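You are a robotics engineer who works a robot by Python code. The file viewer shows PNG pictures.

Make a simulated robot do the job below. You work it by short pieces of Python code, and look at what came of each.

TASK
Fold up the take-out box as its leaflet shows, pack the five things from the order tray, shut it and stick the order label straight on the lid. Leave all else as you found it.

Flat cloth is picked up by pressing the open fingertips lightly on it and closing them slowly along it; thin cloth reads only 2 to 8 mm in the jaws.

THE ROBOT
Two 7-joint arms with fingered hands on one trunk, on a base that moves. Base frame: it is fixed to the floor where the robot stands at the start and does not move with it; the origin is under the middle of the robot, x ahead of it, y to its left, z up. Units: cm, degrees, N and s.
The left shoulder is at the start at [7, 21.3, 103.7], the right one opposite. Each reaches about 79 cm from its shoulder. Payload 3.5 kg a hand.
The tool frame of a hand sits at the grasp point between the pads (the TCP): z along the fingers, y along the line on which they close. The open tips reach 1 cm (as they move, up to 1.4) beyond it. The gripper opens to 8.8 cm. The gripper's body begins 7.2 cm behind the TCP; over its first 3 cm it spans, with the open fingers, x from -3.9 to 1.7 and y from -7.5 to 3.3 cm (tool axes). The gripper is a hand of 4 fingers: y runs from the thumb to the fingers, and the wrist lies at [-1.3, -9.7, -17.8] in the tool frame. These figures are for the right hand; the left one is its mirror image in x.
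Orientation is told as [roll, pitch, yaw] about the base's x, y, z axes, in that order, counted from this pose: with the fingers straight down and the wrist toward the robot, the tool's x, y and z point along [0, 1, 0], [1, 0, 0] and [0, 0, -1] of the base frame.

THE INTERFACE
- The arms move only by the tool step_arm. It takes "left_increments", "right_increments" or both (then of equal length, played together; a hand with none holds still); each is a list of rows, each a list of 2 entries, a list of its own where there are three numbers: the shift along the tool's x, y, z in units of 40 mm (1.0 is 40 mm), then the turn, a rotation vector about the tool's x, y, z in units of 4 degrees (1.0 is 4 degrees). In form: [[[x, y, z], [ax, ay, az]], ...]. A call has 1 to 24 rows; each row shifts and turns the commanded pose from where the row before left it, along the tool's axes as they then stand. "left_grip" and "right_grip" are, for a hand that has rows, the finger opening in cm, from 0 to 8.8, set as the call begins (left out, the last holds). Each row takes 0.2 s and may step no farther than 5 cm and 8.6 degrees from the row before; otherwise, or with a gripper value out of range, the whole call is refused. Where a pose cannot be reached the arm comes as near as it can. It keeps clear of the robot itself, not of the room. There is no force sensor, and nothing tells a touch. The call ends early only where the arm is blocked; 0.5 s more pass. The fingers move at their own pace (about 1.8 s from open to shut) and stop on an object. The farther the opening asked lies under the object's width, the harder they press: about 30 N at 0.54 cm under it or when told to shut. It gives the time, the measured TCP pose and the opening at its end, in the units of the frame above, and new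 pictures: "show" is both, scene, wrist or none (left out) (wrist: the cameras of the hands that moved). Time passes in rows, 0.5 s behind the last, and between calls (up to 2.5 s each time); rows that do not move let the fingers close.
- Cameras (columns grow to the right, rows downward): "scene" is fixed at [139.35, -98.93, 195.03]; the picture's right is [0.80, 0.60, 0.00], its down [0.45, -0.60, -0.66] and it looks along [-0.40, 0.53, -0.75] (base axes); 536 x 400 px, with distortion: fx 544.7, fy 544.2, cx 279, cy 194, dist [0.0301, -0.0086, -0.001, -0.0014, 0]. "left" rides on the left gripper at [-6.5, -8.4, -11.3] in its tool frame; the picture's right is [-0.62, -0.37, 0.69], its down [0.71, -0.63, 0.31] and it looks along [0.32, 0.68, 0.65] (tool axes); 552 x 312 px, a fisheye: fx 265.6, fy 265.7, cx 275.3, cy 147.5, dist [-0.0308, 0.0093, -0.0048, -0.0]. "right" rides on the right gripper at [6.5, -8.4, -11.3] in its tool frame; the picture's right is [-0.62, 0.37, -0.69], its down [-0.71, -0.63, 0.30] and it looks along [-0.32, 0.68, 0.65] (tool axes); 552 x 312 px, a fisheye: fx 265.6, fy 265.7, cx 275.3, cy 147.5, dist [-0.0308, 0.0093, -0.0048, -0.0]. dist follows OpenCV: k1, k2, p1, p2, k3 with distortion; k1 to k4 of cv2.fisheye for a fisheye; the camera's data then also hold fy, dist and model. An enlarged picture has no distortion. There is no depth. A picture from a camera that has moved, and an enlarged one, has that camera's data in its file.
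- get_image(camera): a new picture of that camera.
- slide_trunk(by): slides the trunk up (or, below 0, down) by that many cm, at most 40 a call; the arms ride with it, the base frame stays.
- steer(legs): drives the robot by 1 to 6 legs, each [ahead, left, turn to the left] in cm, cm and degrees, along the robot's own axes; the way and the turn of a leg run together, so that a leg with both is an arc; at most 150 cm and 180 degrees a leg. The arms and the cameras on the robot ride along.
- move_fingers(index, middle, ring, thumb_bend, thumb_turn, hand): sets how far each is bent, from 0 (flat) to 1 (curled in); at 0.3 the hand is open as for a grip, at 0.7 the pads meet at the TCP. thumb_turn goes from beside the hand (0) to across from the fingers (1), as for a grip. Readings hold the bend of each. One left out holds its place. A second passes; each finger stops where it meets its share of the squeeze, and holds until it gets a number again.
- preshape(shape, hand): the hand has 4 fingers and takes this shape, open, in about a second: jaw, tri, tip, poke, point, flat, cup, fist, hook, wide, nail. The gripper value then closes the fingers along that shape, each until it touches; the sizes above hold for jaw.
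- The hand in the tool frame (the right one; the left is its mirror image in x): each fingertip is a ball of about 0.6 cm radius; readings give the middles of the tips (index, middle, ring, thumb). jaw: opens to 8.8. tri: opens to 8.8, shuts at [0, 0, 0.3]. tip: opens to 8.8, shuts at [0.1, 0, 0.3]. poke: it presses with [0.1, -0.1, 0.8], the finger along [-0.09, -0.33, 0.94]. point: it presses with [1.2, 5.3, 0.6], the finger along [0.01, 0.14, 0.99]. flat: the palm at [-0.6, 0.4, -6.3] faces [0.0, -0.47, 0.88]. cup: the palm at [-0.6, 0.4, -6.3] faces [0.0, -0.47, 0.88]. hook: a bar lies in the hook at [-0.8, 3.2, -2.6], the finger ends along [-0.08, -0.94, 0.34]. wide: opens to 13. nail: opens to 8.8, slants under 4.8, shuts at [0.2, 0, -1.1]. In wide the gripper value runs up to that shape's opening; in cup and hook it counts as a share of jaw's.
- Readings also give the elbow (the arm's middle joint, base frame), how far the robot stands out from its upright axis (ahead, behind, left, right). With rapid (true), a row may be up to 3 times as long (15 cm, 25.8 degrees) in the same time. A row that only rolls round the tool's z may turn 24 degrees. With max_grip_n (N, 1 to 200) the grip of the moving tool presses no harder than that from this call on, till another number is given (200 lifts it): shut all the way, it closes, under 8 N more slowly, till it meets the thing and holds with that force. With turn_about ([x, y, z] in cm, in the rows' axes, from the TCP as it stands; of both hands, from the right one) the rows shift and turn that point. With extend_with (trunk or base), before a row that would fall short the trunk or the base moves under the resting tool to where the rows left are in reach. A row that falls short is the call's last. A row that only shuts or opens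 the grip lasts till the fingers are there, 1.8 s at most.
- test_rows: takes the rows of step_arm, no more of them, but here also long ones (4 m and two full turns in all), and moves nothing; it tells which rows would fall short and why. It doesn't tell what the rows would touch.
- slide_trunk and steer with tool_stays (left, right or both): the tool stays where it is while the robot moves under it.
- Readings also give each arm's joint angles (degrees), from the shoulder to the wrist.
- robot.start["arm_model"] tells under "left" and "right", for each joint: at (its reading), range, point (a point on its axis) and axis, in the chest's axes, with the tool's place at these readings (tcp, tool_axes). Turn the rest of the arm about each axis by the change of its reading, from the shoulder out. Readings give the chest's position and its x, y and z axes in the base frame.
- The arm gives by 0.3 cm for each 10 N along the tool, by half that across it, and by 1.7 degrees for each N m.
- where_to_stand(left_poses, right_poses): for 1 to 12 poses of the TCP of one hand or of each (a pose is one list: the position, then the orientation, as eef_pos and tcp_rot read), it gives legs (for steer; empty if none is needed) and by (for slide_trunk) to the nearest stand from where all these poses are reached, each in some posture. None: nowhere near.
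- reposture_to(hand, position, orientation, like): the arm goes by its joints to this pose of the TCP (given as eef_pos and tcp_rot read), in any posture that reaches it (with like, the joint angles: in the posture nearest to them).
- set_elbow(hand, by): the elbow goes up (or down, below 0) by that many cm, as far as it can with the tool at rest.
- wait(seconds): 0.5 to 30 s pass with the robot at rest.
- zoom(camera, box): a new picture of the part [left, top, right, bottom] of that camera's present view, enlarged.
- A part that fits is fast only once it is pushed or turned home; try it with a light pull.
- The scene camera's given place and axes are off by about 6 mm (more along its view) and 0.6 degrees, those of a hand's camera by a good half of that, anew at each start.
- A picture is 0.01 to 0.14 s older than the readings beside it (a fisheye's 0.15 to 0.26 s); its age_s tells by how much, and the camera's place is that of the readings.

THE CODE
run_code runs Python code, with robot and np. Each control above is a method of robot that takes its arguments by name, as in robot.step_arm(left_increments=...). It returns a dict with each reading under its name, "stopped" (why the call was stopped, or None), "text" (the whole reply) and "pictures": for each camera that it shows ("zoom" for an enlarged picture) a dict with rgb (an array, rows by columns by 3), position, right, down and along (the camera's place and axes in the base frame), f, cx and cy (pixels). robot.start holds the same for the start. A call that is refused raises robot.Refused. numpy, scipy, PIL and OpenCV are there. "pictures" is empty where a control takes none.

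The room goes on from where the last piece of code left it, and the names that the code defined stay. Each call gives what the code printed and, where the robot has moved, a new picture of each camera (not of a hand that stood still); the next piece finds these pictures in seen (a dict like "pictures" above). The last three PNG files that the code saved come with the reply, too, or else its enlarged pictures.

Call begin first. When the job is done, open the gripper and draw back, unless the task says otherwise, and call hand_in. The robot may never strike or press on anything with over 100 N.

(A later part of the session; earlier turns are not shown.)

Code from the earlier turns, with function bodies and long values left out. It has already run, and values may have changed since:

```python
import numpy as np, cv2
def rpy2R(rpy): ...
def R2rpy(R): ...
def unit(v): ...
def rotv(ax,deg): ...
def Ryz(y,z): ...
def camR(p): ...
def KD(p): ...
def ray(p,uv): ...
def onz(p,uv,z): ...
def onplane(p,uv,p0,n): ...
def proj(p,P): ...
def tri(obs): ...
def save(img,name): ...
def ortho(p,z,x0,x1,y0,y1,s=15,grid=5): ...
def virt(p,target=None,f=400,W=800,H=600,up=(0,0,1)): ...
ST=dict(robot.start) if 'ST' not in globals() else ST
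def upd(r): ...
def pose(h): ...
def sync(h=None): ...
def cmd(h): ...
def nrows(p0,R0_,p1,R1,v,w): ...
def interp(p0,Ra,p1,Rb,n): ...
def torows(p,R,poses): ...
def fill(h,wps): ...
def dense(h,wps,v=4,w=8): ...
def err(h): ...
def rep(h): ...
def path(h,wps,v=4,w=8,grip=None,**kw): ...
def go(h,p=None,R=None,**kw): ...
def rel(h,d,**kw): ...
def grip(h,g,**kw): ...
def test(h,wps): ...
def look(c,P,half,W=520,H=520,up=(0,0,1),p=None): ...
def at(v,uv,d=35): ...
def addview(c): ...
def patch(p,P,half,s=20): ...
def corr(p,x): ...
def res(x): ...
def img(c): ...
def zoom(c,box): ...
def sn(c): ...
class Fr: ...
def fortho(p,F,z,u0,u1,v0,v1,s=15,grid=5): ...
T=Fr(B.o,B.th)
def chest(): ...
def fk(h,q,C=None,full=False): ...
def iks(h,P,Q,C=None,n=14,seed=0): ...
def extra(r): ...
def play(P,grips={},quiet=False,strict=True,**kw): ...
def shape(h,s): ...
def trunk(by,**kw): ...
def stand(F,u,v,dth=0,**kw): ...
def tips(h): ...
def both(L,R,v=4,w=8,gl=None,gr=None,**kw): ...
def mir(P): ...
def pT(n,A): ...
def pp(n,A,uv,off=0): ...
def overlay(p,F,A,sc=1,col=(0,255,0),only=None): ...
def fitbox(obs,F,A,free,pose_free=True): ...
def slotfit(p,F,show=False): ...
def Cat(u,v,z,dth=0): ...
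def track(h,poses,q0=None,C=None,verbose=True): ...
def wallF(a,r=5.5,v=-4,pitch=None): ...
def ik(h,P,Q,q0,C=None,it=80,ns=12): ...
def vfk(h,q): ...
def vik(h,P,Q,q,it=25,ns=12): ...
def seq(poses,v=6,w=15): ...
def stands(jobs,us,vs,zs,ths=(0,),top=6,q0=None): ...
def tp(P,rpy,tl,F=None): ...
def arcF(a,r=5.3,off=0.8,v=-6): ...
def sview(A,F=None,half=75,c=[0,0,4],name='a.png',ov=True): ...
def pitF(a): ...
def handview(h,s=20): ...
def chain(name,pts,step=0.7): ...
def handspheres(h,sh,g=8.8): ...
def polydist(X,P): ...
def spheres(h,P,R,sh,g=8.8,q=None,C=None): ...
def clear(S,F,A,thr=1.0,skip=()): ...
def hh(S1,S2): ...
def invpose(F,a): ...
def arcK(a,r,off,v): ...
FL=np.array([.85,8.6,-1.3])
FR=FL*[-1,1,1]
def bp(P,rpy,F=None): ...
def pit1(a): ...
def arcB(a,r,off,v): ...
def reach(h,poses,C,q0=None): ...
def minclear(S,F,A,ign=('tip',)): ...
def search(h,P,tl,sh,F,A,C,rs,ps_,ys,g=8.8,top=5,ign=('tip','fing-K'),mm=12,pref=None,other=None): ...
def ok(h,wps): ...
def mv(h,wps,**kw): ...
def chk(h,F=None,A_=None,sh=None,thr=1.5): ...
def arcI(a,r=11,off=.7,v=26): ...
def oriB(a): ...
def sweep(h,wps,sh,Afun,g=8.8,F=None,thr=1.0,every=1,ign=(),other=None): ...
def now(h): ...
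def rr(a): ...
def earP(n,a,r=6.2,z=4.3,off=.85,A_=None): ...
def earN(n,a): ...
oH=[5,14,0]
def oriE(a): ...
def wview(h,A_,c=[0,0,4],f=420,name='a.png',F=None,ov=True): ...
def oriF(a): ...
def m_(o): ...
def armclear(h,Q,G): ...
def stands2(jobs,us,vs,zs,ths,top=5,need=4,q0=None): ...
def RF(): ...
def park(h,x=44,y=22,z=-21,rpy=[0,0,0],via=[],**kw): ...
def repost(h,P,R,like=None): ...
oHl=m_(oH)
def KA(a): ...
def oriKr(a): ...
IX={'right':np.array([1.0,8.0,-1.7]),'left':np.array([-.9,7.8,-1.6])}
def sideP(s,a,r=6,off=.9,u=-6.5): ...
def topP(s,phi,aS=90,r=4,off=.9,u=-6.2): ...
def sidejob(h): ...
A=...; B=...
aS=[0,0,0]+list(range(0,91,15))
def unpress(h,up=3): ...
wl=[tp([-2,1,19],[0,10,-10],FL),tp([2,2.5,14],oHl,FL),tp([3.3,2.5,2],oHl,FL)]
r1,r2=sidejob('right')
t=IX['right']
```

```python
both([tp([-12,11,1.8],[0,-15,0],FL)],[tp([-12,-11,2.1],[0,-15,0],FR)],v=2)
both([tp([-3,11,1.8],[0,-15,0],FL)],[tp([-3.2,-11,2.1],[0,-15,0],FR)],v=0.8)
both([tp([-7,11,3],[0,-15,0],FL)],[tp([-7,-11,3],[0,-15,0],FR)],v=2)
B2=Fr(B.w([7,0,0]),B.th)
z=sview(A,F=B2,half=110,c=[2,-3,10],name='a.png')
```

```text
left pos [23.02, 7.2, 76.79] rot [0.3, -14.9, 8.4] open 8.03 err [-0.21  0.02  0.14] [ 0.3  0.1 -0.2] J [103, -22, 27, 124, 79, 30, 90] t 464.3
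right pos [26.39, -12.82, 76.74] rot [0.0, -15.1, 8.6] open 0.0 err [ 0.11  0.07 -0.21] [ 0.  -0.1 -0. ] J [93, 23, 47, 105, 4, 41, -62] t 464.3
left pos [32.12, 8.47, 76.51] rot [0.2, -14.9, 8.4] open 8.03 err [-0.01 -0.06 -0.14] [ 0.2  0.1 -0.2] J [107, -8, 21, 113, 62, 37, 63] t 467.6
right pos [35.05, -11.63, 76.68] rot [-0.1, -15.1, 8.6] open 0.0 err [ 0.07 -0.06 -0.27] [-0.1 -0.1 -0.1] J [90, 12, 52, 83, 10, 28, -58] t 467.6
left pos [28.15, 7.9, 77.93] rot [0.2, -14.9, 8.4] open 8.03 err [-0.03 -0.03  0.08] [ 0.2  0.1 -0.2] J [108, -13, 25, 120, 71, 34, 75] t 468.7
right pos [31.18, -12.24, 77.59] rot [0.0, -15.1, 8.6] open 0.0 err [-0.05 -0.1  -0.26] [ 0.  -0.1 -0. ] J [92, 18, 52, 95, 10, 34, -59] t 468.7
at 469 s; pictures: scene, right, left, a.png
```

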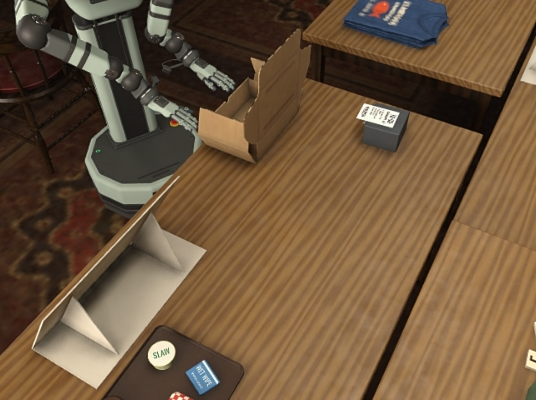

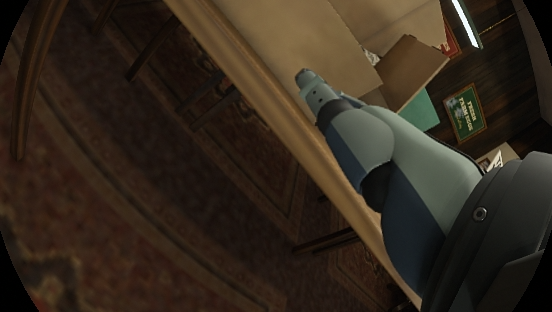

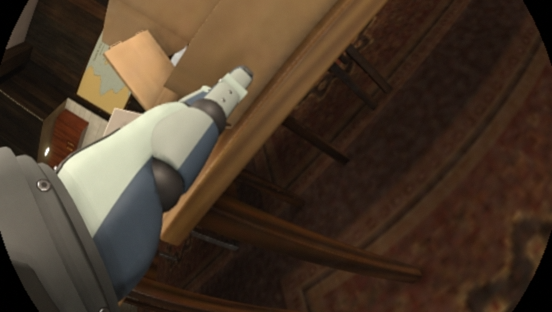

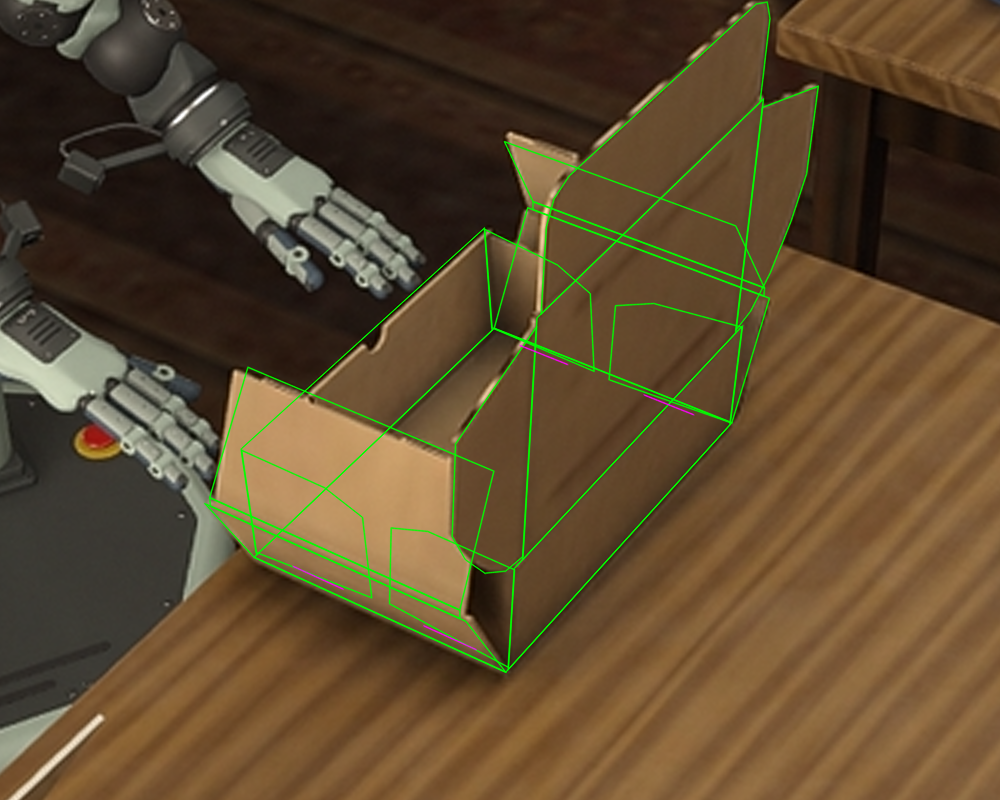

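```python
B=B2; A.update(F=88.5,K=88,Sl=62,Gl=25,Il=25,Sr=62,Gr=25,Ir=25)
def roll_pose(s,phi,u=-1.0,r=5.6,zt=None,wt=14.2):
    n='rl'[s>0]; f=pp('I'+n,{'S'+n:90,'G'+n:phi/2,'I'+n:phi/2},(u,s*(22.35+r)),-.87); f=np.array([abs(f[1]),f[2]])
    t=np.array([wt,np.interp(phi,[60,90,120,150,180],[6,5.5,4.3,3.2,2.8]) if zt is None else zt]); d=f-t
    pitch=-np.degrees(np.arctan2(d[1],-d[0])); g=np.linalg.norm(d)-1.2; m=(f+t)/2
    R=B.rot([0,pitch,-90*s]); return (B.w([u,s*m[0],m[1]])-R@[0,0,.27],R),g,pitch
def RA(s,phi): n='rl'[s>0]; return dict(A,**{'S'+n:90,'G'+n:phi/2,'I'+n:phi/2})
PH=[60,75,90,105,120,135,150,165,178]
for f in PH:
    ps_,g,pt=roll_pose(1,f); print(f,round(g,1),round(pt),np.round(B.l(ps_[0]),1),clear(spheres('left',*ps_,'jaw',g),B,RA(1,f),.7))
ps0,g0,_=roll_pose(1,60); st=(ps0[0]+B.R@[0,9.5,1.5],ps0[1]); print(clear(spheres('left',*st,'jaw',g0),B,A,2))
hR=[tp([3,-5,-0.7],oH,FR)]
stands2({'left':[st]+[roll_pose(1,f)[0] for f in PH],'right':hR},range(-74,-53,4),range(25,56,5),(109,115,121,127),(-25,-35,-45,-55),top=6)
```

```text
60 7.4 -49 [-1.  11.6  9.4] {'ttip-Sl': 0.1, 'tip-Il': 0.0}
75 7.3 -40 [-1.  11.1  8.7] {'thumb-Sl': 0.6, 'ttip-Sl': 0.1, 'tip-Il': 0.0}
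90 6.9 -31 [-1.  10.9  7.8] {'thumb-Sl': 0.4, 'ttip-Sl': 0.1, 'tip-Il': 0.0}
105 6.6 -25 [-1.  10.8  6.8] {'thumb-Sl': 0.3, 'ttip-Sl': 0.1, 'thumb-Gl': 0.6, 'tip-Il': 0.0}
120 6.0 -19 [-1.  10.9  5.7] {'thumb-Sl': 0.3, 'ttip-Sl': 0.1, 'thumb-Gl': 0.6, 'tip-Il': 0.1}
135 5.1 -14 [-1.  11.2  4.8] {'thumb-Sl': 0.3, 'ttip-Sl': 0.1, 'thumb-Gl': 0.6, 'tip-Il': 0.1}
150 4.0 -11 [-1.  11.7  3.9] {'thumb-Sl': 0.4, 'ttip-Sl': 0.1, 'tip-Il': 0.1}
165 2.6 -4 [-1.  12.3  3.4] {'thumb-Sl': 0.5, 'ttip-Sl': 0.1, 'tip-Il': 0.1}
178 1.4 0 [-1.  12.9  3.1] {'tip-Fl': 0.1, 'tip-Kl': 0.0, 'thumb-Sl': 0.6, 'ttip-Sl': 0.1, 'tip-Il': 0.1}
{}
[-66.0, 45.0, 109.0, -25.0] margin 43 clr 26.8 | l 43 [100, 53, 37, 101, -41, -20, -93]->[109, 20, 45, 87, 14, -15, -77] | r 43 [109, 20, 39, 79, 27, -14, -45]->[109, 20, 39, 79, 27, -14, -45]
[-66.0, 40.0, 109.0, -25.0] margin 40 clr 26.8 | l 41 [104, 60, 32, 103, -40, -27, -95]->[112, 28, 41, 95, 12, -14, -80] | r 40 [108, 17, 44, 84, 31, -8, -41]->[108, 17, 44, 84, 31, -8, -41]
[-62.0, 45.0, 115.0, -25.0] margin 40 clr 26.8 | l 40 [88, 52, 39, 103, -44, -18, -103]->[101, 19, 46, 91, 12, -4, -79] | r 47 [104, 24, 36, 85, 22, -4, -46]->[104, 24, 36, 85, 22, -4, -46]
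[-66.0, 45.0, 115.0, -25.0] margin 40 clr 26.8 | l 40 [86, 50, 42, 93, -44, -23, -96]->[101, 18, 43, 82, 9, -12, -80] | r 41 [100, 18, 38, 73, 23, -11, -46]->[100, 18, 38, 73, 23, -11, -46]
[-62.0, 40.0, 115.0, -25.0] margin 39 clr 26.8 | l 39 [90, 60, 35, 105, -44, -24, -105]->[105, 27, 40, 99, 9, -3, -83] | r 44 [102, 21, 42, 90, 27, 2, -42]->[102, 21, 42, 90, 27, 2, -42]
[-66.0, 40.0, 115.0, -25.0] margin 39 clr 26.8 | l 39 [88, 57, 40, 95, -45, -29, -98]->[104, 25, 38, 90, 6, -11, -83] | r 39 [99, 16, 43, 78, 28, -5, -43]->[99, 16, 43, 78, 28, -5, -43]
at 469 s; pictures: none, as the robot has not moved
```

```python
mv('left',[tp([-14,15,8],[0,-10,-10],FL),tp([-13,22,18],[0,0,-25],FL)],v=3)
mv('right',[tp([-14,-11,18],[0,5,0],FR)],v=3)
stand(T,-74,37,-25); trunk(2)
shape('left','jaw'); grip('left',7.4,max_grip_n=25,quiet=True)
mv('right',[tp([0,-5,16],oH,FR)],v=3)
mv('left',[(st[0]+B.R@[0,3,7],B.rot([0,-25,-70]))],v=3,w=6)
stand(T,-65,44,-25,tool_stays='both')
mv('right',[tp([3,-5,2],oH,FR)],v=3); print(chk('right')); mv('right',[tp([3,-5,-0.8],oH,FR)],v=1)
mv('left',[(st[0]+B.R@[0,2,0],st[1])],v=2,w=6); print(chk('left',thr=3),ST['left_fingertips'])
a=wview('left',A,c=[-1,14,8],f=450,name='a.png'); z=sview(A,half=110,c=[2,3,10],name='b.png')
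```

```text
left hand would fall short: row 2 (row 2: joint 4 at its end (1 is at the shoulder); short by 8.6 cm and 10.0 degrees; another posture of the arm reaches the last pose; with extend_with the robot looks for a place from which the rows are in reach)
Traceback (most recent call last):
  File "code107", line 2, in <module>
    mv('left',[tp([-14,15,8],[0,-10,-10],FL),tp([-13,22,18],[0,0,-25],FL)],v=3)
    ~~^^^^^^^^^^^^^^^^^^^^^^^^^^^^^^^^^^^^^^^^^^^^^^^^^^^^^^^^^^^^^^^^^^^^^^^^^
  File "code48", line 9, in mv
    if not ok(h,wps): raise RuntimeError('not in reach; nothing moved')
                      ^^^^^^^^^^^^^^^^^^^^^^^^^^^^^^^^^^^^^^^^^^^^^^^^^
RuntimeError: not in reach; nothing moved
at 469 s; pictures: scene
```

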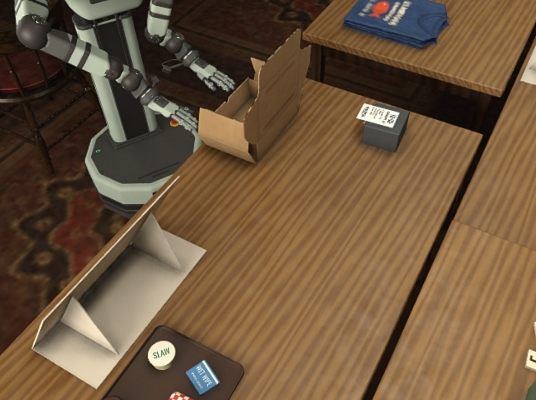

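```python
for wl in([tp([-15,14,5],[0,-5,-30],FL),tp([-12,24,9],[0,0,-50],FL),tp([-4,28,16],[0,0,-60],FL)],
          [tp([-14,11,6],[0,5,-20],FL),tp([-12,12,19],[0,10,-35],FL),tp([-4,26,19],[0,5,-50],FL)]):
    sweep('left',wl,'flat',A,thr=2); good=ok('left',wl)
    if good: break
print(good)
```

```text
0 [128, 39, 9, 137, 11, 50, -30] 0.0 {}
1 [152, 36, -38, 126, -28, 3, -69] 0.0 {}
2 [146, 32, -47, 96, -48, -24, -57] 0.0 {}
True
at 469 s; pictures: scene
```

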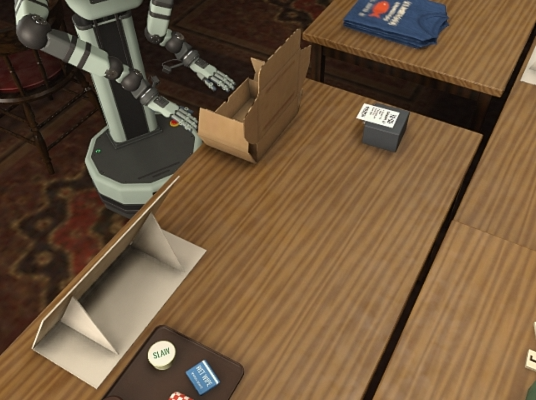

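```python
mv('left',wl,v=3,w=6)
mv('right',[tp([-14,-11,18],[0,5,0],FR)],v=3)
stand(T,-74,37,-25); trunk(2)
shape('left','jaw'); grip('left',7.4,max_grip_n=25,quiet=True)
mv('right',[tp([-1,-5,17],oH,FR)],v=3)
print(B.l(pose('left')[0]))
mv('left',[(st[0]+B.R@[0,4,7],B.rot([0,-25,-70]))],v=3,w=6)
stand(T,-65,44,-25,tool_stays='both')
mv('right',[tp([3,-5,13],oH,FR),tp([3,-5,2],oH,FR)],v=3); print(chk('right')); mv('right',[tp([3,-5,-0.8],oH,FR)],v=1)
mv('left',[(st[0]+B.R@[0,2,0],st[1])],v=2,w=6); print(chk('left',thr=3),ST['left_fingertips'])
a=wview('left',A,c=[-1,14,8],f=450,name='a.png'); z=sview(A,half=110,c=[2,3,10],name='b.png')
```

```text
left pos [37.36, 34.62, 93.1] rot [-0.1, 0.2, -51.1] open 8.03 err [0.13 0.16 0.07] [0.1 0.2 0.3] J [156, 38, -40, 98, -31, -28, -64] t 472.9
right pos [30.37, -12.21, 95.36] rot [0.0, 4.9, 8.5] open 0.0 err [-0.16  0.04 -0.42] [ 0.  -0.1 -0.1] J [118, 14, 65, 89, 50, -4, -40] t 475.4
[] None [-11.07, 16.43, -16.1] [-73.47  36.85]
[] None [-11.11, 16.7, 113.37]
right pos [42.7, -4.38, 96.06] rot [5.1, 13.8, 8.5] open 0.0 err [ 0.2  -0.13 -0.17] [ 0.1 -0.2 -0.2] J [116, 14, 61, 75, 52, -18, -45] t 482.1
[-0.34 48.36 16.75]
left pos [46.37, 25.69, 96.29] rot [-0.2, -25.2, -61.3] open 7.37 err [-0.29 -0.15  0.03] [-0.3  0.1 -0. ] J [141, 38, -11, 107, -41, -9, -70] t 484.2
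[] None [-4.41, 25.02, -16.3] [-65.58  44.33]
right pos [46.34, -3.63, 81.31] rot [5.2, 13.8, 8.7] open 0.0 err [-0.11  0.02  0.08] [ 0.2 -0.2  0. ] J [100, 26, 55, 81, 39, -5, -54] t 489.5
{}
right pos [46.66, -3.42, 78.87] rot [5.0, 12.8, 8.5] open 0.0 err [0.21 0.23 0.44] [ 0.2 -1.2 -0.1] J [97, 26, 54, 79, 35, -3, -55] t 490.6
left pos [46.86, 23.7, 89.16] rot [0.0, -49.4, -81.4] open 7.37 err [-0.11 -0.17 -0.1 ] [-0.3 -0.  -0. ] J [100, 40, 12, 95, -68, -14, -88] t 492.3
{} [[-0.47, 4.24, 0.35], [0.9, 4.44, 0.33], [2.28, 4.3, -0.01], [0.04, -4.32, 0.37]]
at 492 s; pictures: scene, right, left, a.png, b.png
```

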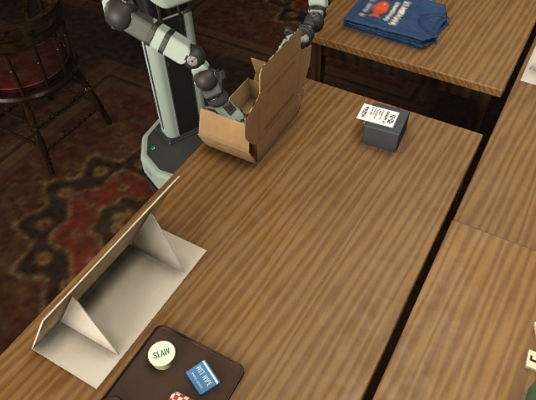

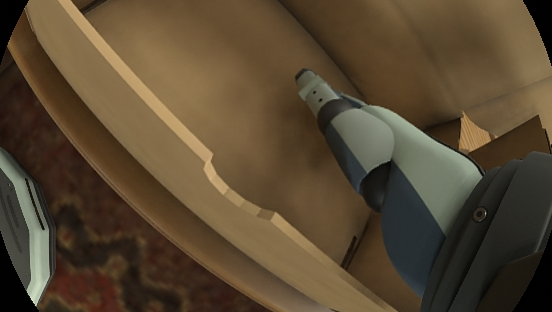

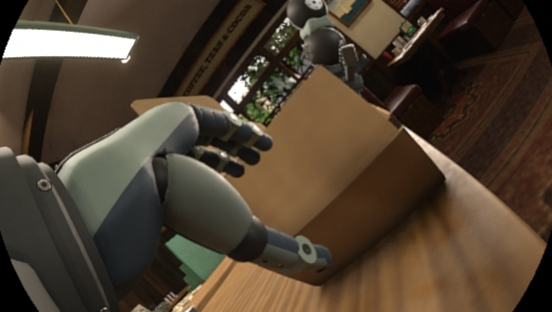

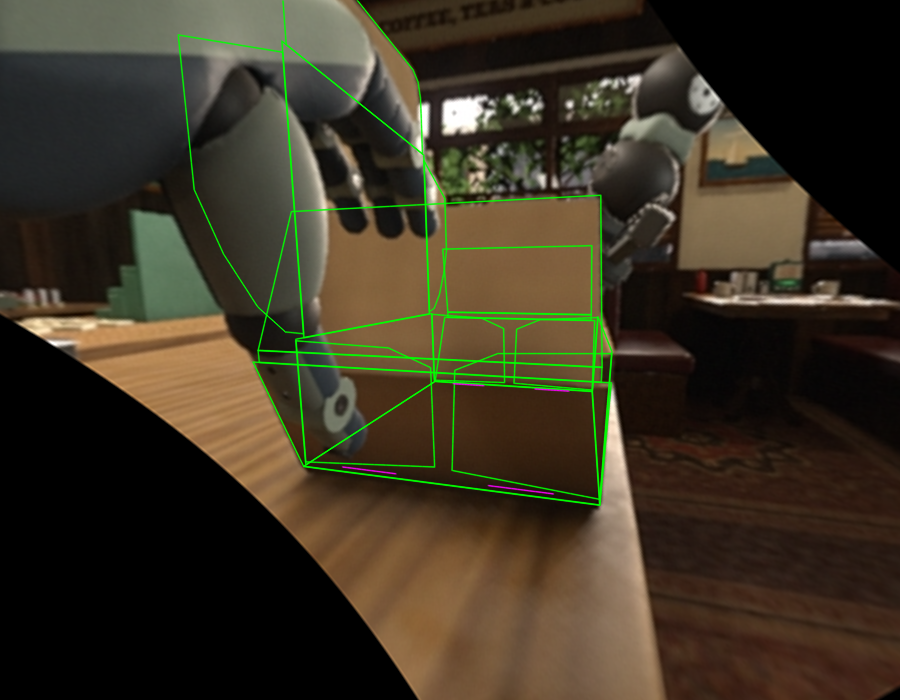

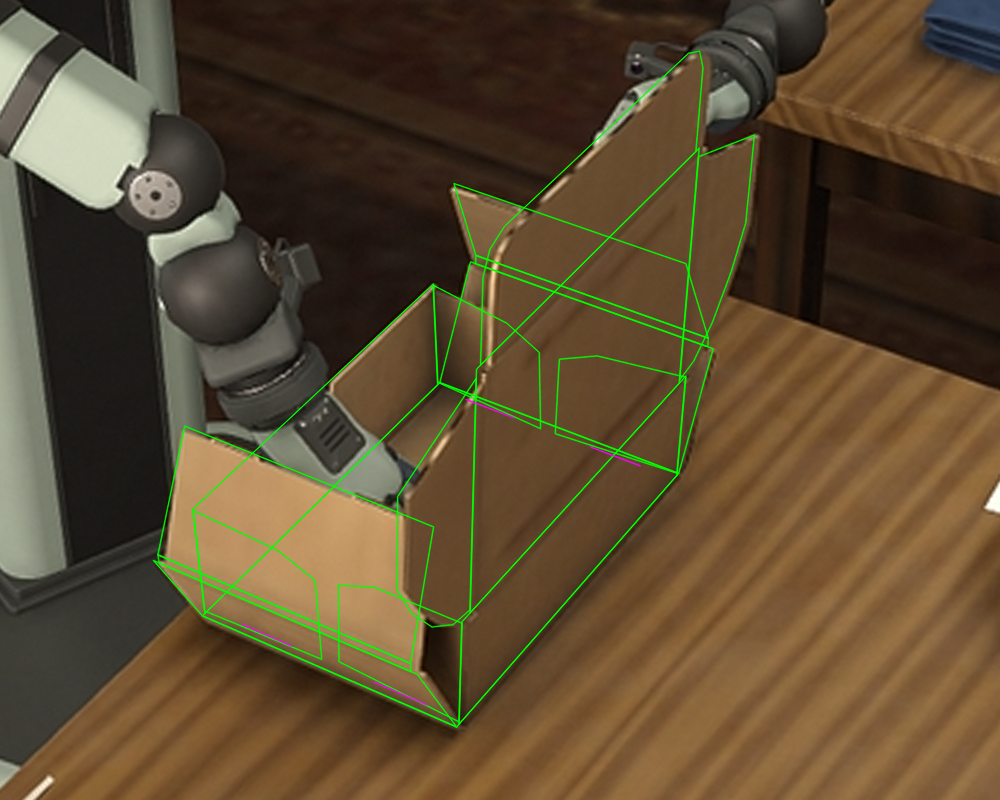

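```python
def rollto(h,f,v=0.9,**kw):
    s=1 if h=='left' else -1; ps_,g,pt=roll_pose(s,f,wt=14.3)
    return mv(h,[ps_],v=v,w=3,grip=(float(g) if abs(g-ST[h+'_opening'])>0.45 else None),**kw)
mv('left',[st],v=1); rollto('left',60); rollto('left',75); rollto('left',90)
a=wview('left',RA(1,90),c=[-1,12,7],f=450,name='a.png')
rollto('left',105); rollto('left',120); rep('right'); print(B.l(tips('left')))
b=wview('left',RA(1,120),c=[-1,12,6],f=450,name='b.png'); z=sview(RA(1,120),half=70,c=[-2,9,8],name='c.png',ov=False)
```

```text
left pos [47.4, 21.76, 89.14] rot [0.0, -49.4, -81.2] open 7.37 err [ 0.13 -0.13 -0.12] [-0.3 -0.   0.2] J [99, 38, 14, 94, -67, -12, -88] t 493.2
left pos [48.67, 12.69, 87.67] rot [0.2, -48.6, -81.5] open 7.34 err [-0.02  0.14 -0.1 ] [ 0.  -0.1  0. ] J [93, 26, 24, 84, -61, -4, -83] t 496.2
left pos [48.94, 12.24, 86.95] rot [0.0, -40.0, -81.3] open 7.43 err [ 0.19  0.14 -0.07] [-0.3 -0.1  0.1] J [99, 23, 21, 88, -53, -2, -80] t 497.3
left pos [48.8, 11.97, 85.99] rot [0.3, -30.8, -81.4] open 7.32 err [ 0.    0.14 -0.19] [ 0.2 -0.2  0.1] J [105, 19, 19, 90, -44, 0, -76] t 498.4
left pos [48.78, 11.78, 85.26] rot [0.4, -24.7, -81.4] open 6.8 err [-0.03  0.02  0.14] [ 0.  -0.4  0.1] J [107, 16, 18, 90, -38, -1, -72] t 499.5
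left pos [48.79, 11.99, 84.14] rot [0.5, -19.2, -81.2] open 6.29 err [0.   0.1  0.07] [ 0.  -0.5  0.3] J [109, 13, 17, 90, -33, -1, -69] t 500.4
right pos [46.84, -3.65, 78.94] rot [5.0, 12.0, 8.1] open 0.0 err [ 0.39 -0.    0.51] [ 0.3 -2.  -0.5] J [97, 26, 54, 79, 35, -2, -55] t 500.4
[[-1.47  7.5   6.78]
 [-0.1   7.5   6.78]
 [ 1.32  7.65  7.  ]
 [-0.89 14.42  4.26]]
at 500 s; pictures: scene, left, a.png, b.png, c.png
```

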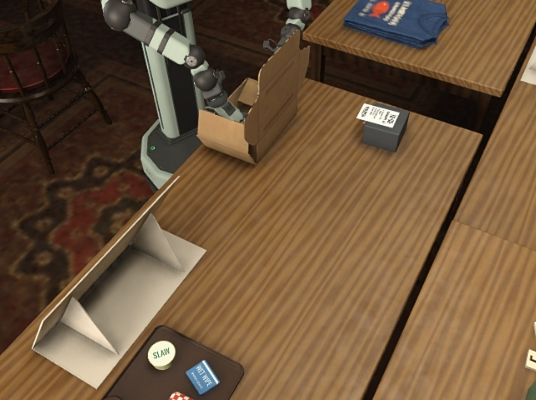

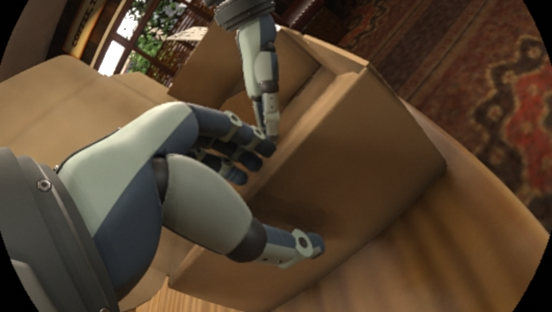

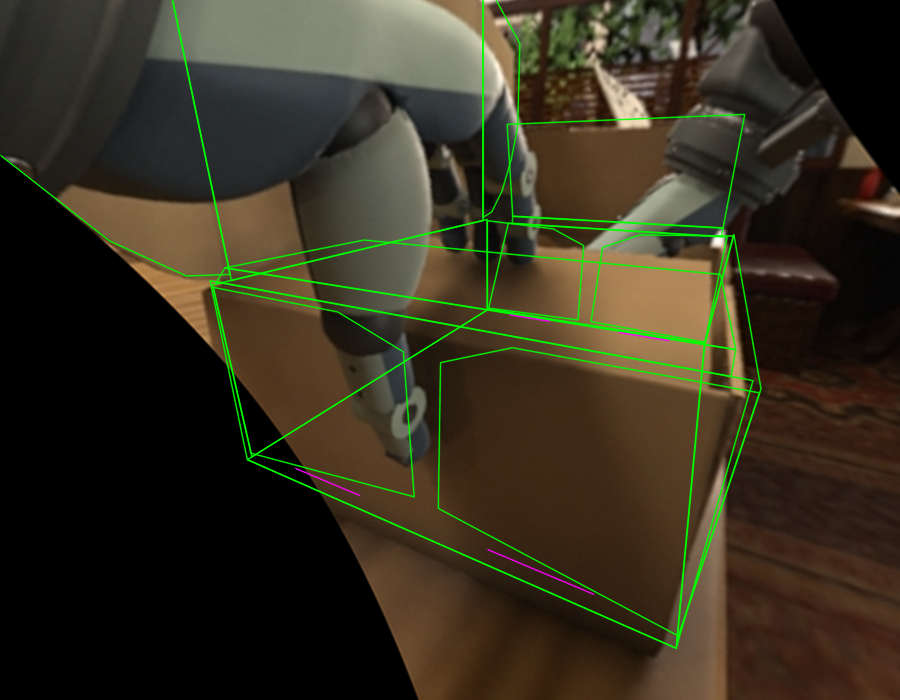

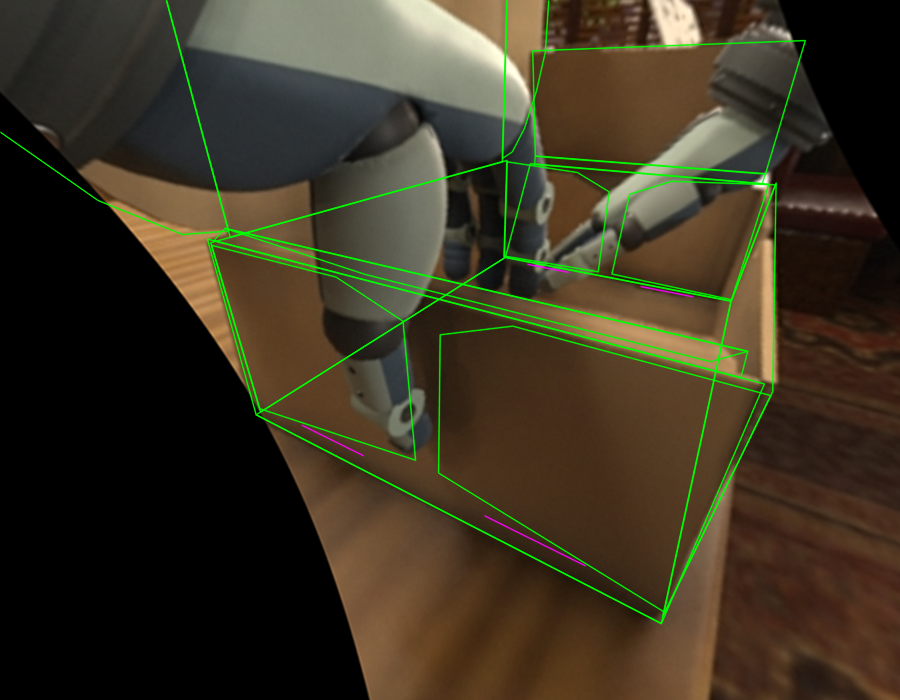

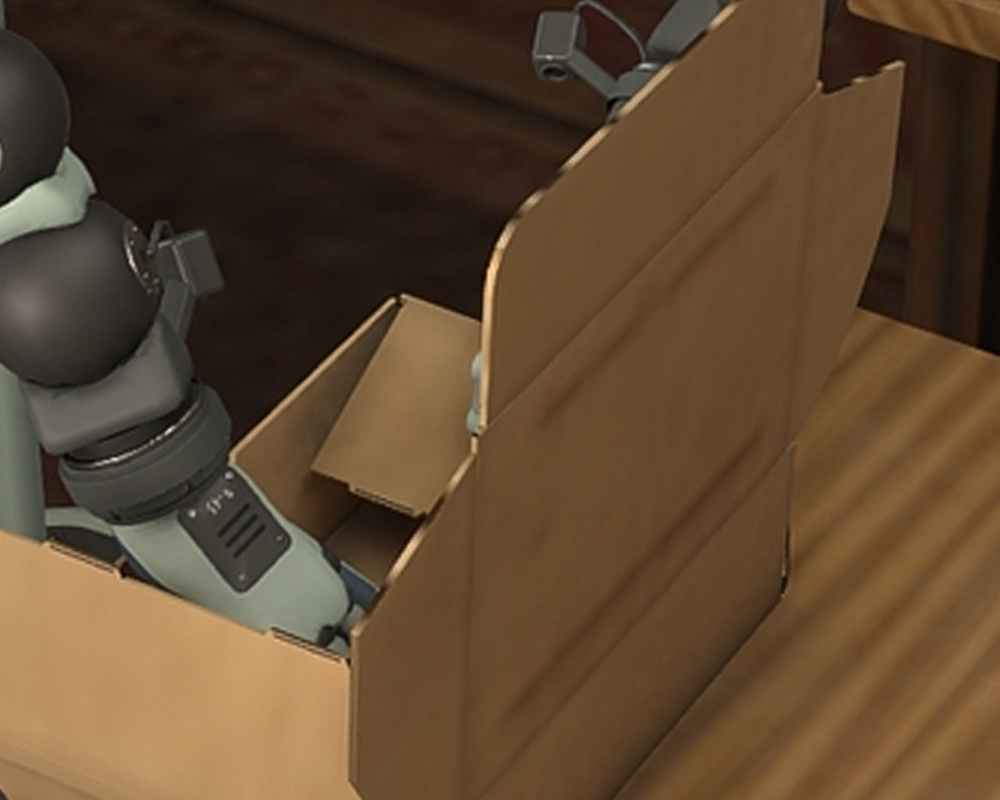

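```python
rollto('left',135); rollto('left',150); print(B.l(tips('left')))
z=sview(A,half=40,c=[-4,11,4],name='b.png',ov=False)
rollto('left',165); print(B.l(tips('left')),ST['left_bend'])
ps_,g,pt=roll_pose(1,178,wt=14.3); mv('left',[ps_],v=0.5,w=2,grip=1.5); grip('left',0.0,max_grip_n=25)
print(B.l(tips('left'))); rep('right')
z=sview(A,half=40,c=[-4,11,4],name='a.png',ov=False)
```

```text
left pos [48.76, 12.14, 83.28] rot [0.2, -14.5, -81.3] open 5.57 err [ 0.02 -0.06  0.16] [-0.3 -0.2  0.1] J [110, 11, 17, 89, -29, -3, -66] t 501.3
left pos [48.74, 12.61, 82.38] rot [0.0, -10.1, -81.2] open 3.8 err [ 0.07 -0.06  0.11] [0.3 0.  0.2] J [111, 9, 16, 88, -26, -4, -64] t 502.3
[[-1.43  9.2   4.13]
 [-0.04  9.04  4.24]
 [ 1.41  8.64  4.52]
 [-0.92 13.72  3.45]]
left pos [48.57, 13.11, 82.06] rot [0.2, -4.5, -81.3] open 2.48 err [-0.01 -0.15  0.31] [-0.1 -0.2  0.1] J [112, 6, 15, 88, -21, -7, -61] t 503.8
[[-1.52 10.41  3.6 ]
 [-0.05 10.27  3.6 ]
 [ 1.21  9.89  4.  ]
 [-0.98 13.63  3.52]] [0.59, 0.59, 0.54, 0.6, 1.0]
left pos [48.7, 13.28, 81.95] rot [0.5, -1.2, -81.6] open 2.26 err [ 0.21 -0.56  0.51] [-0.7 -0.6 -0.2] J [113, 4, 15, 87, -19, -9, -60] t 504.7
left pos [48.64, 13.29, 81.95] rot [0.3, -1.2, -81.4] open 2.06 err [ 0.15 -0.55  0.51] [-0.8 -0.4 -0. ] J [113, 4, 15, 87, -19, -9, -59] t 505.4
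[[-1.35 10.68  3.31]
 [ 0.07 10.53  3.33]
 [ 1.34 10.62  3.77]
 [-0.99 13.69  3.36]]
right pos [46.75, -3.49, 78.99] rot [5.1, 12.1, 8.4] open 0.0 err [0.3  0.16 0.56] [ 0.4 -1.9 -0.3] J [97, 26, 54, 79, 35, -2, -55] t 505.4
at 505 s; pictures: scene, left, b.png, a.png
```

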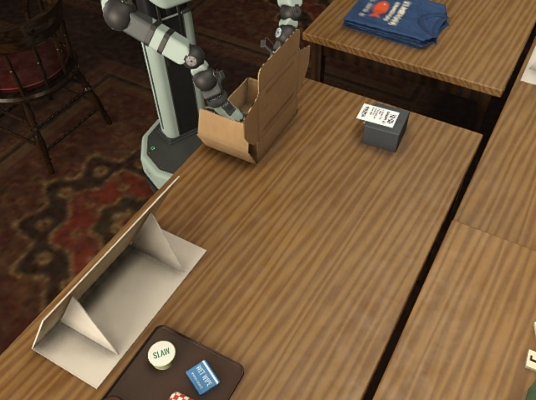

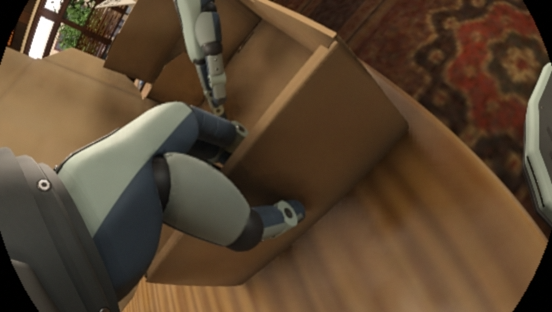

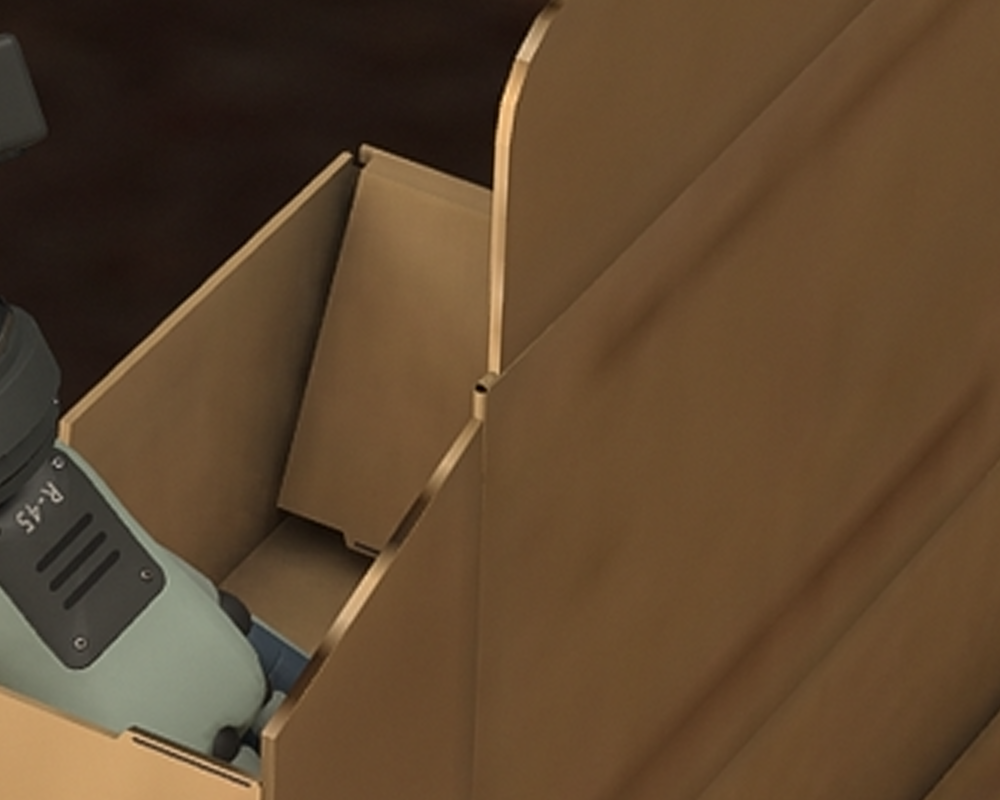

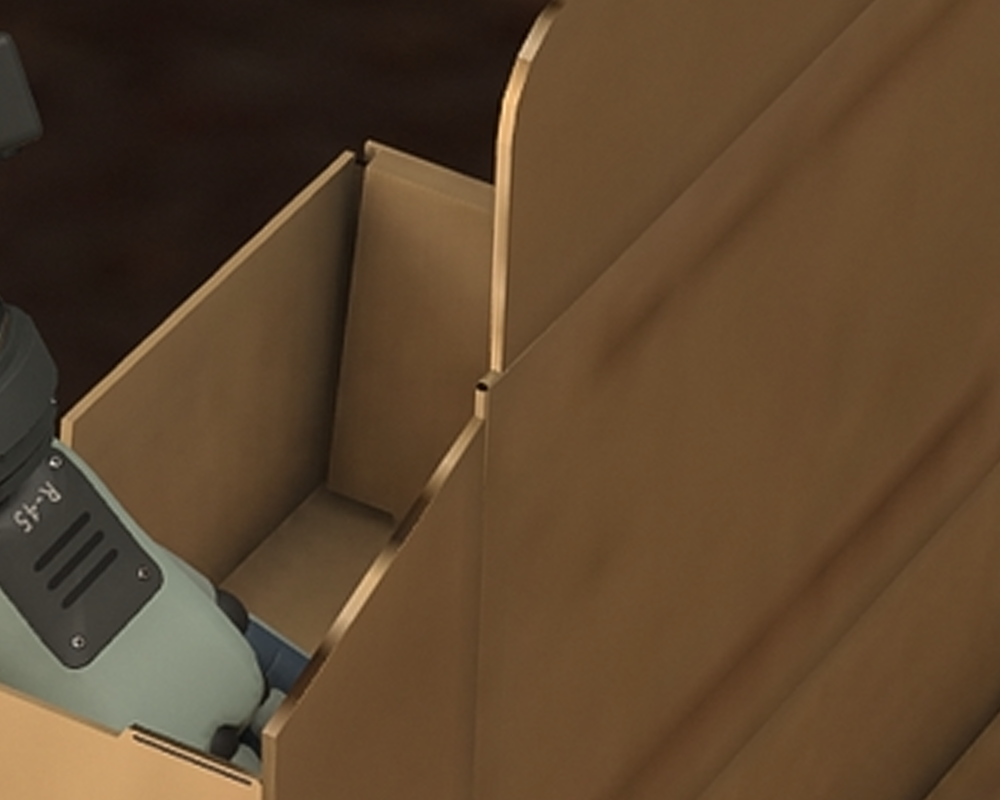

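```python
a=look('left',B.w([-8.5,13,8.3]),22,W=700,H=700); b=look('scene',B.w([-8.5,13,8.3]),12,W=700,H=700); c=look('scene',B.w([-7,11.5,0.5]),12,W=700,H=700)
save(np.hstack([a['rgb'],b['rgb']]),'a.png'); save(c['rgb'],'b.png')
z=sview(RA(1,180),half=40,c=[-4,11,4],name='c.png')
```

```text
at 505 s; pictures: a.png, b.png, c.png
```

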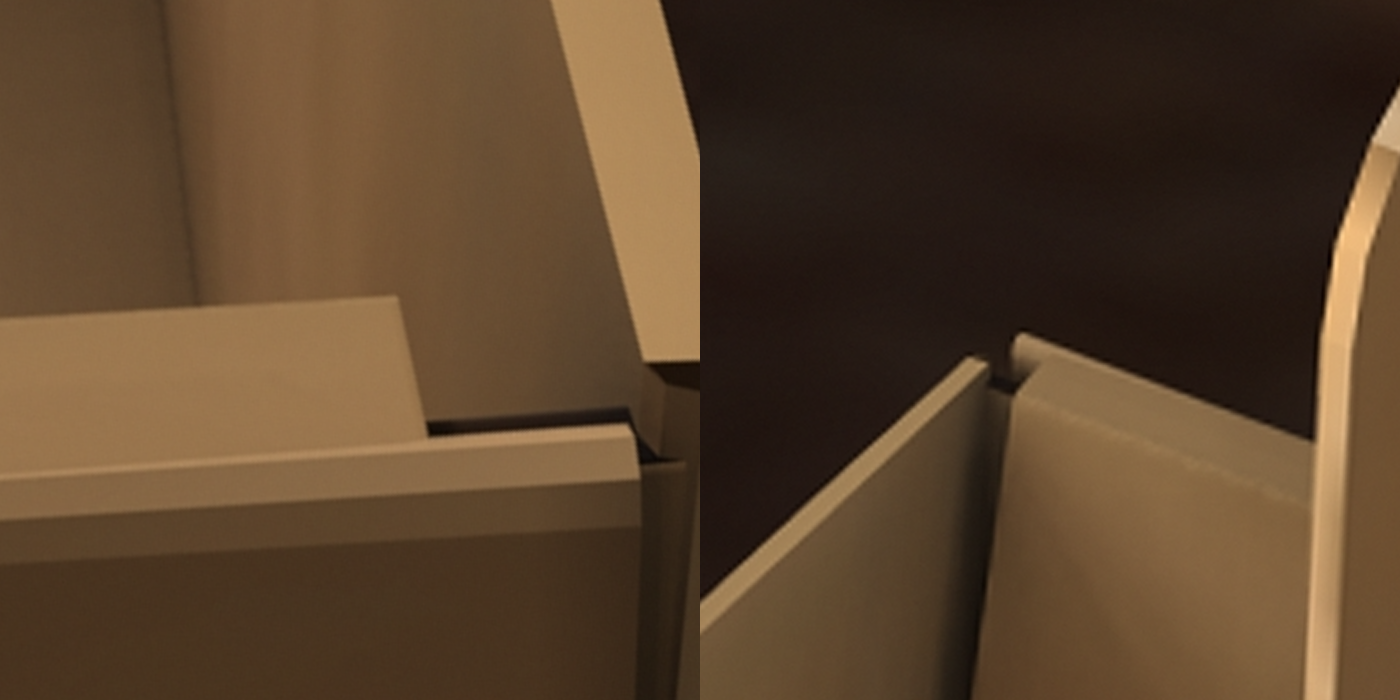

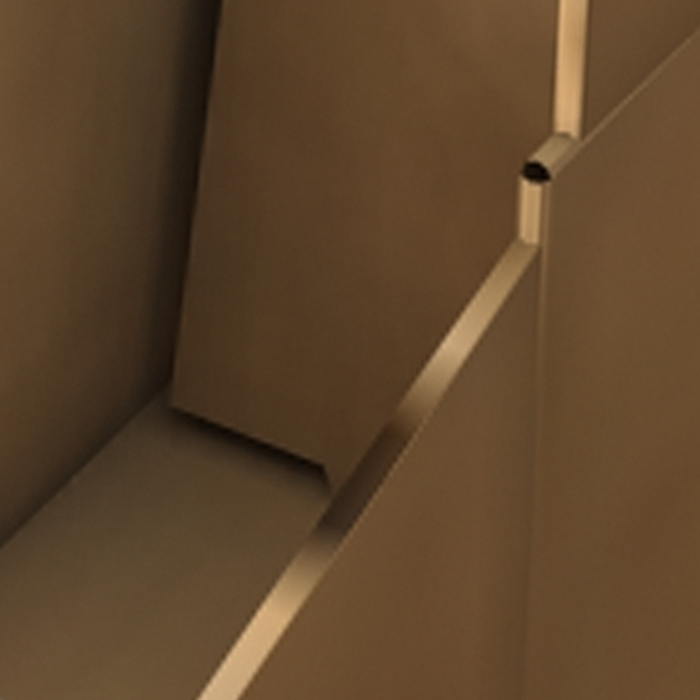

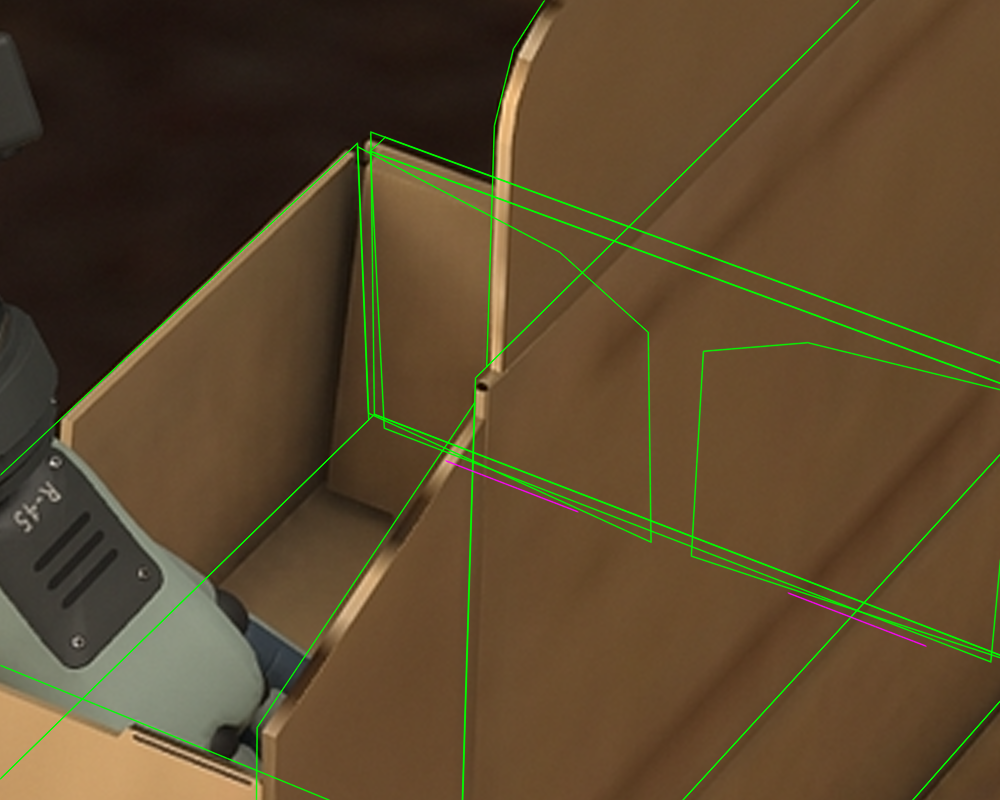

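```python
p,R=pose('left'); c=B.l(p); print(c)
def pin(pitch,w=None,z=None,h='left'):
    s=1 if h=='left' else -1; R=B.rot([0,pitch,-90*s]); return (B.w([-1,s*w,z])-R@[0,0,.27],R)
path('left',[pin(-1,12.4,3.45)],v=0.3); print(ST['left_opening'])
for pt in(-7,-14,-20):
    path('left',[pin(pt,12.5,3.5)],v=0.3,w=1.5); print(np.round(B.l(tips('left'))[[1,3]],2).tolist())
    if ST['left_opening']<1.3: break
z=sview(A,half=40,c=[-4,11,4],name='a.png',ov=False)
```

```text
[-0.93 12.38  3.62]
left pos [48.64, 13.25, 82.0] rot [0.1, -1.4, -81.6] open 2.0 err [ 0.07 -0.06 -0.05] [-0.4 -0.2 -0.2] J [113, 4, 15, 87, -19, -9, -59] t 506.3
2.0
left pos [48.57, 13.42, 82.04] rot [-0.1, -6.8, -81.5] open 1.91 err [ 0.02 -0.02 -0.06] [ 0.2  0.1 -0.2] J [112, 7, 15, 88, -24, -6, -63] t 508.3
[[-0.09, 10.95, 3.55], [-1.02, 13.72, 3.46]]
left pos [48.58, 13.55, 81.92] rot [0.1, -13.8, -81.3] open 1.79 err [ 0.03  0.08 -0.17] [ 0.2 -0.1  0.1] J [109, 12, 15, 89, -30, -3, -68] t 509.8
[[-0.08, 11.19, 3.81], [-1.02, 13.7, 3.23]]
left pos [48.67, 13.64, 81.76] rot [-0.1, -19.5, -81.4] open 1.79 err [ 0.13  0.15 -0.32] [ 0.5  0.2 -0.1] J [106, 16, 17, 89, -35, -2, -72] t 510.9
[[-0.01, 11.34, 3.69], [-0.78, 13.57, 3.15]]
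at 511 s; pictures: scene, left, a.png
```

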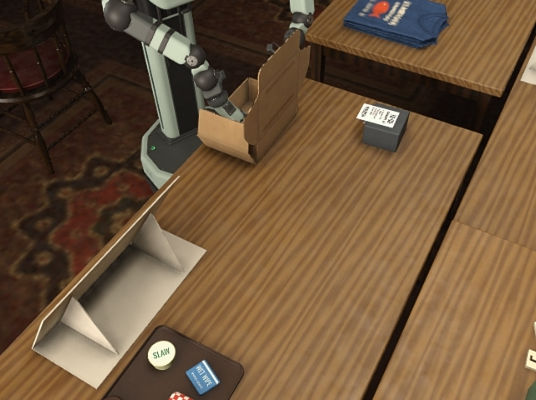

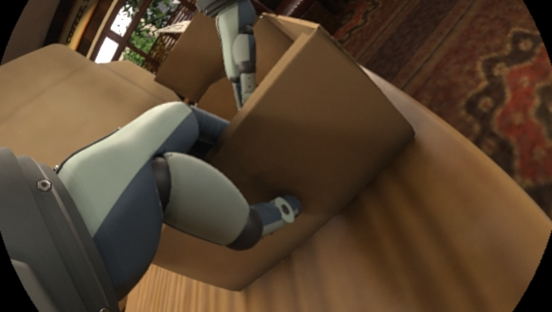

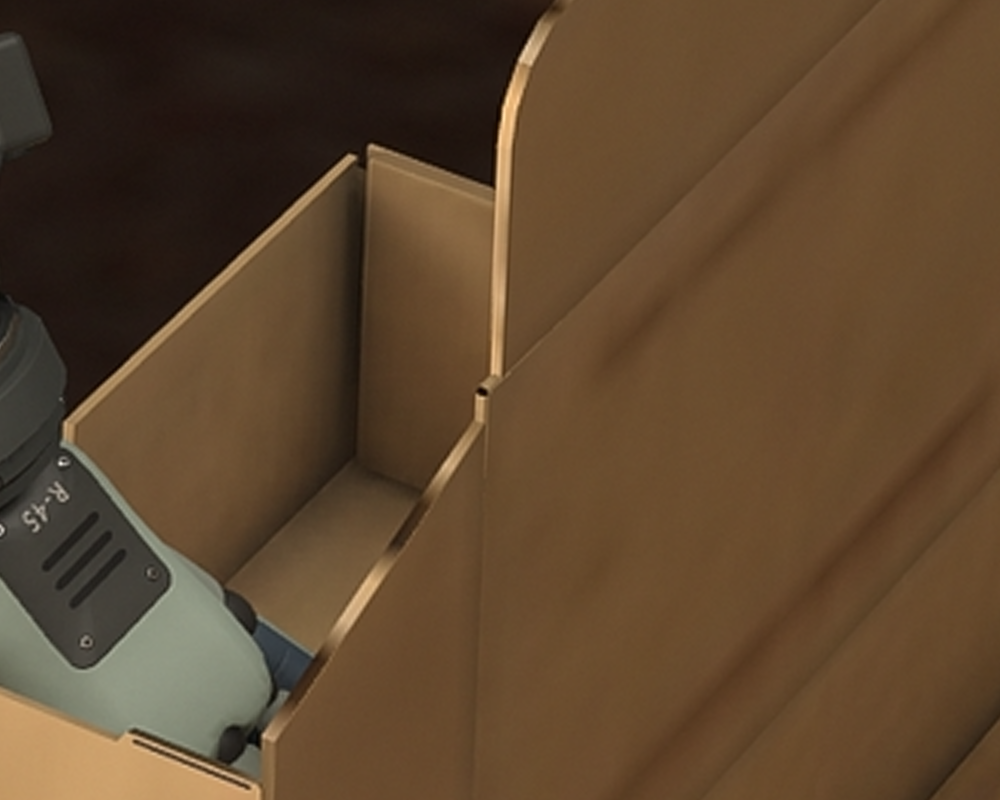

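```python
path('left',[pin(-4,12.6,3.3)],v=0.3,w=2); print(np.round(B.l(tips('left')),2).tolist())
grip('left',5.0); upd(robot.wait(seconds=1))
z=sview(A,half=40,c=[-4,11,4],name='a.png',ov=False)
mv('left',[pin(-4,12.8,12),pin(-4,13,16)],v=2)
mv('left',[(B.w([-2,2,20]),B.rot([-10,20,-60]))],v=3,w=6)
```

```text
left pos [48.63, 13.46, 82.0] rot [-0.1, -3.9, -81.4] open 1.35 err [ 0.09 -0.06  0.1 ] [ 0.1  0.1 -0. ] J [113, 6, 16, 88, -20, -8, -61] t 512.9
[[-1.21, 11.46, 3.54], [-0.04, 11.27, 3.46], [1.37, 11.36, 3.98], [-0.95, 13.53, 3.38]]
left pos [48.49, 13.53, 81.96] rot [0.2, -3.7, -81.2] open 4.96 err [-0.05  0.01  0.06] [ 0.3 -0.2  0.2] J [113, 6, 16, 88, -20, -7, -61] t 515.3
left pos [48.42, 13.91, 94.47] rot [0.2, -3.7, -81.2] open 4.96 err [-0.06 -0.01 -0.13] [ 0.3 -0.2  0.2] J [132, 8, 17, 96, -18, -17, -54] t 518.4
left pos [49.0, 2.73, 98.2] rot [-9.7, 19.9, -51.2] open 4.96 err [-0.15 -0.14 -0.13] [ 0.1 -0.3  0.1] J [122, -15, 27, 55, 7, -51, -12] t 521.0
at 521 s; pictures: scene, left, a.png
```

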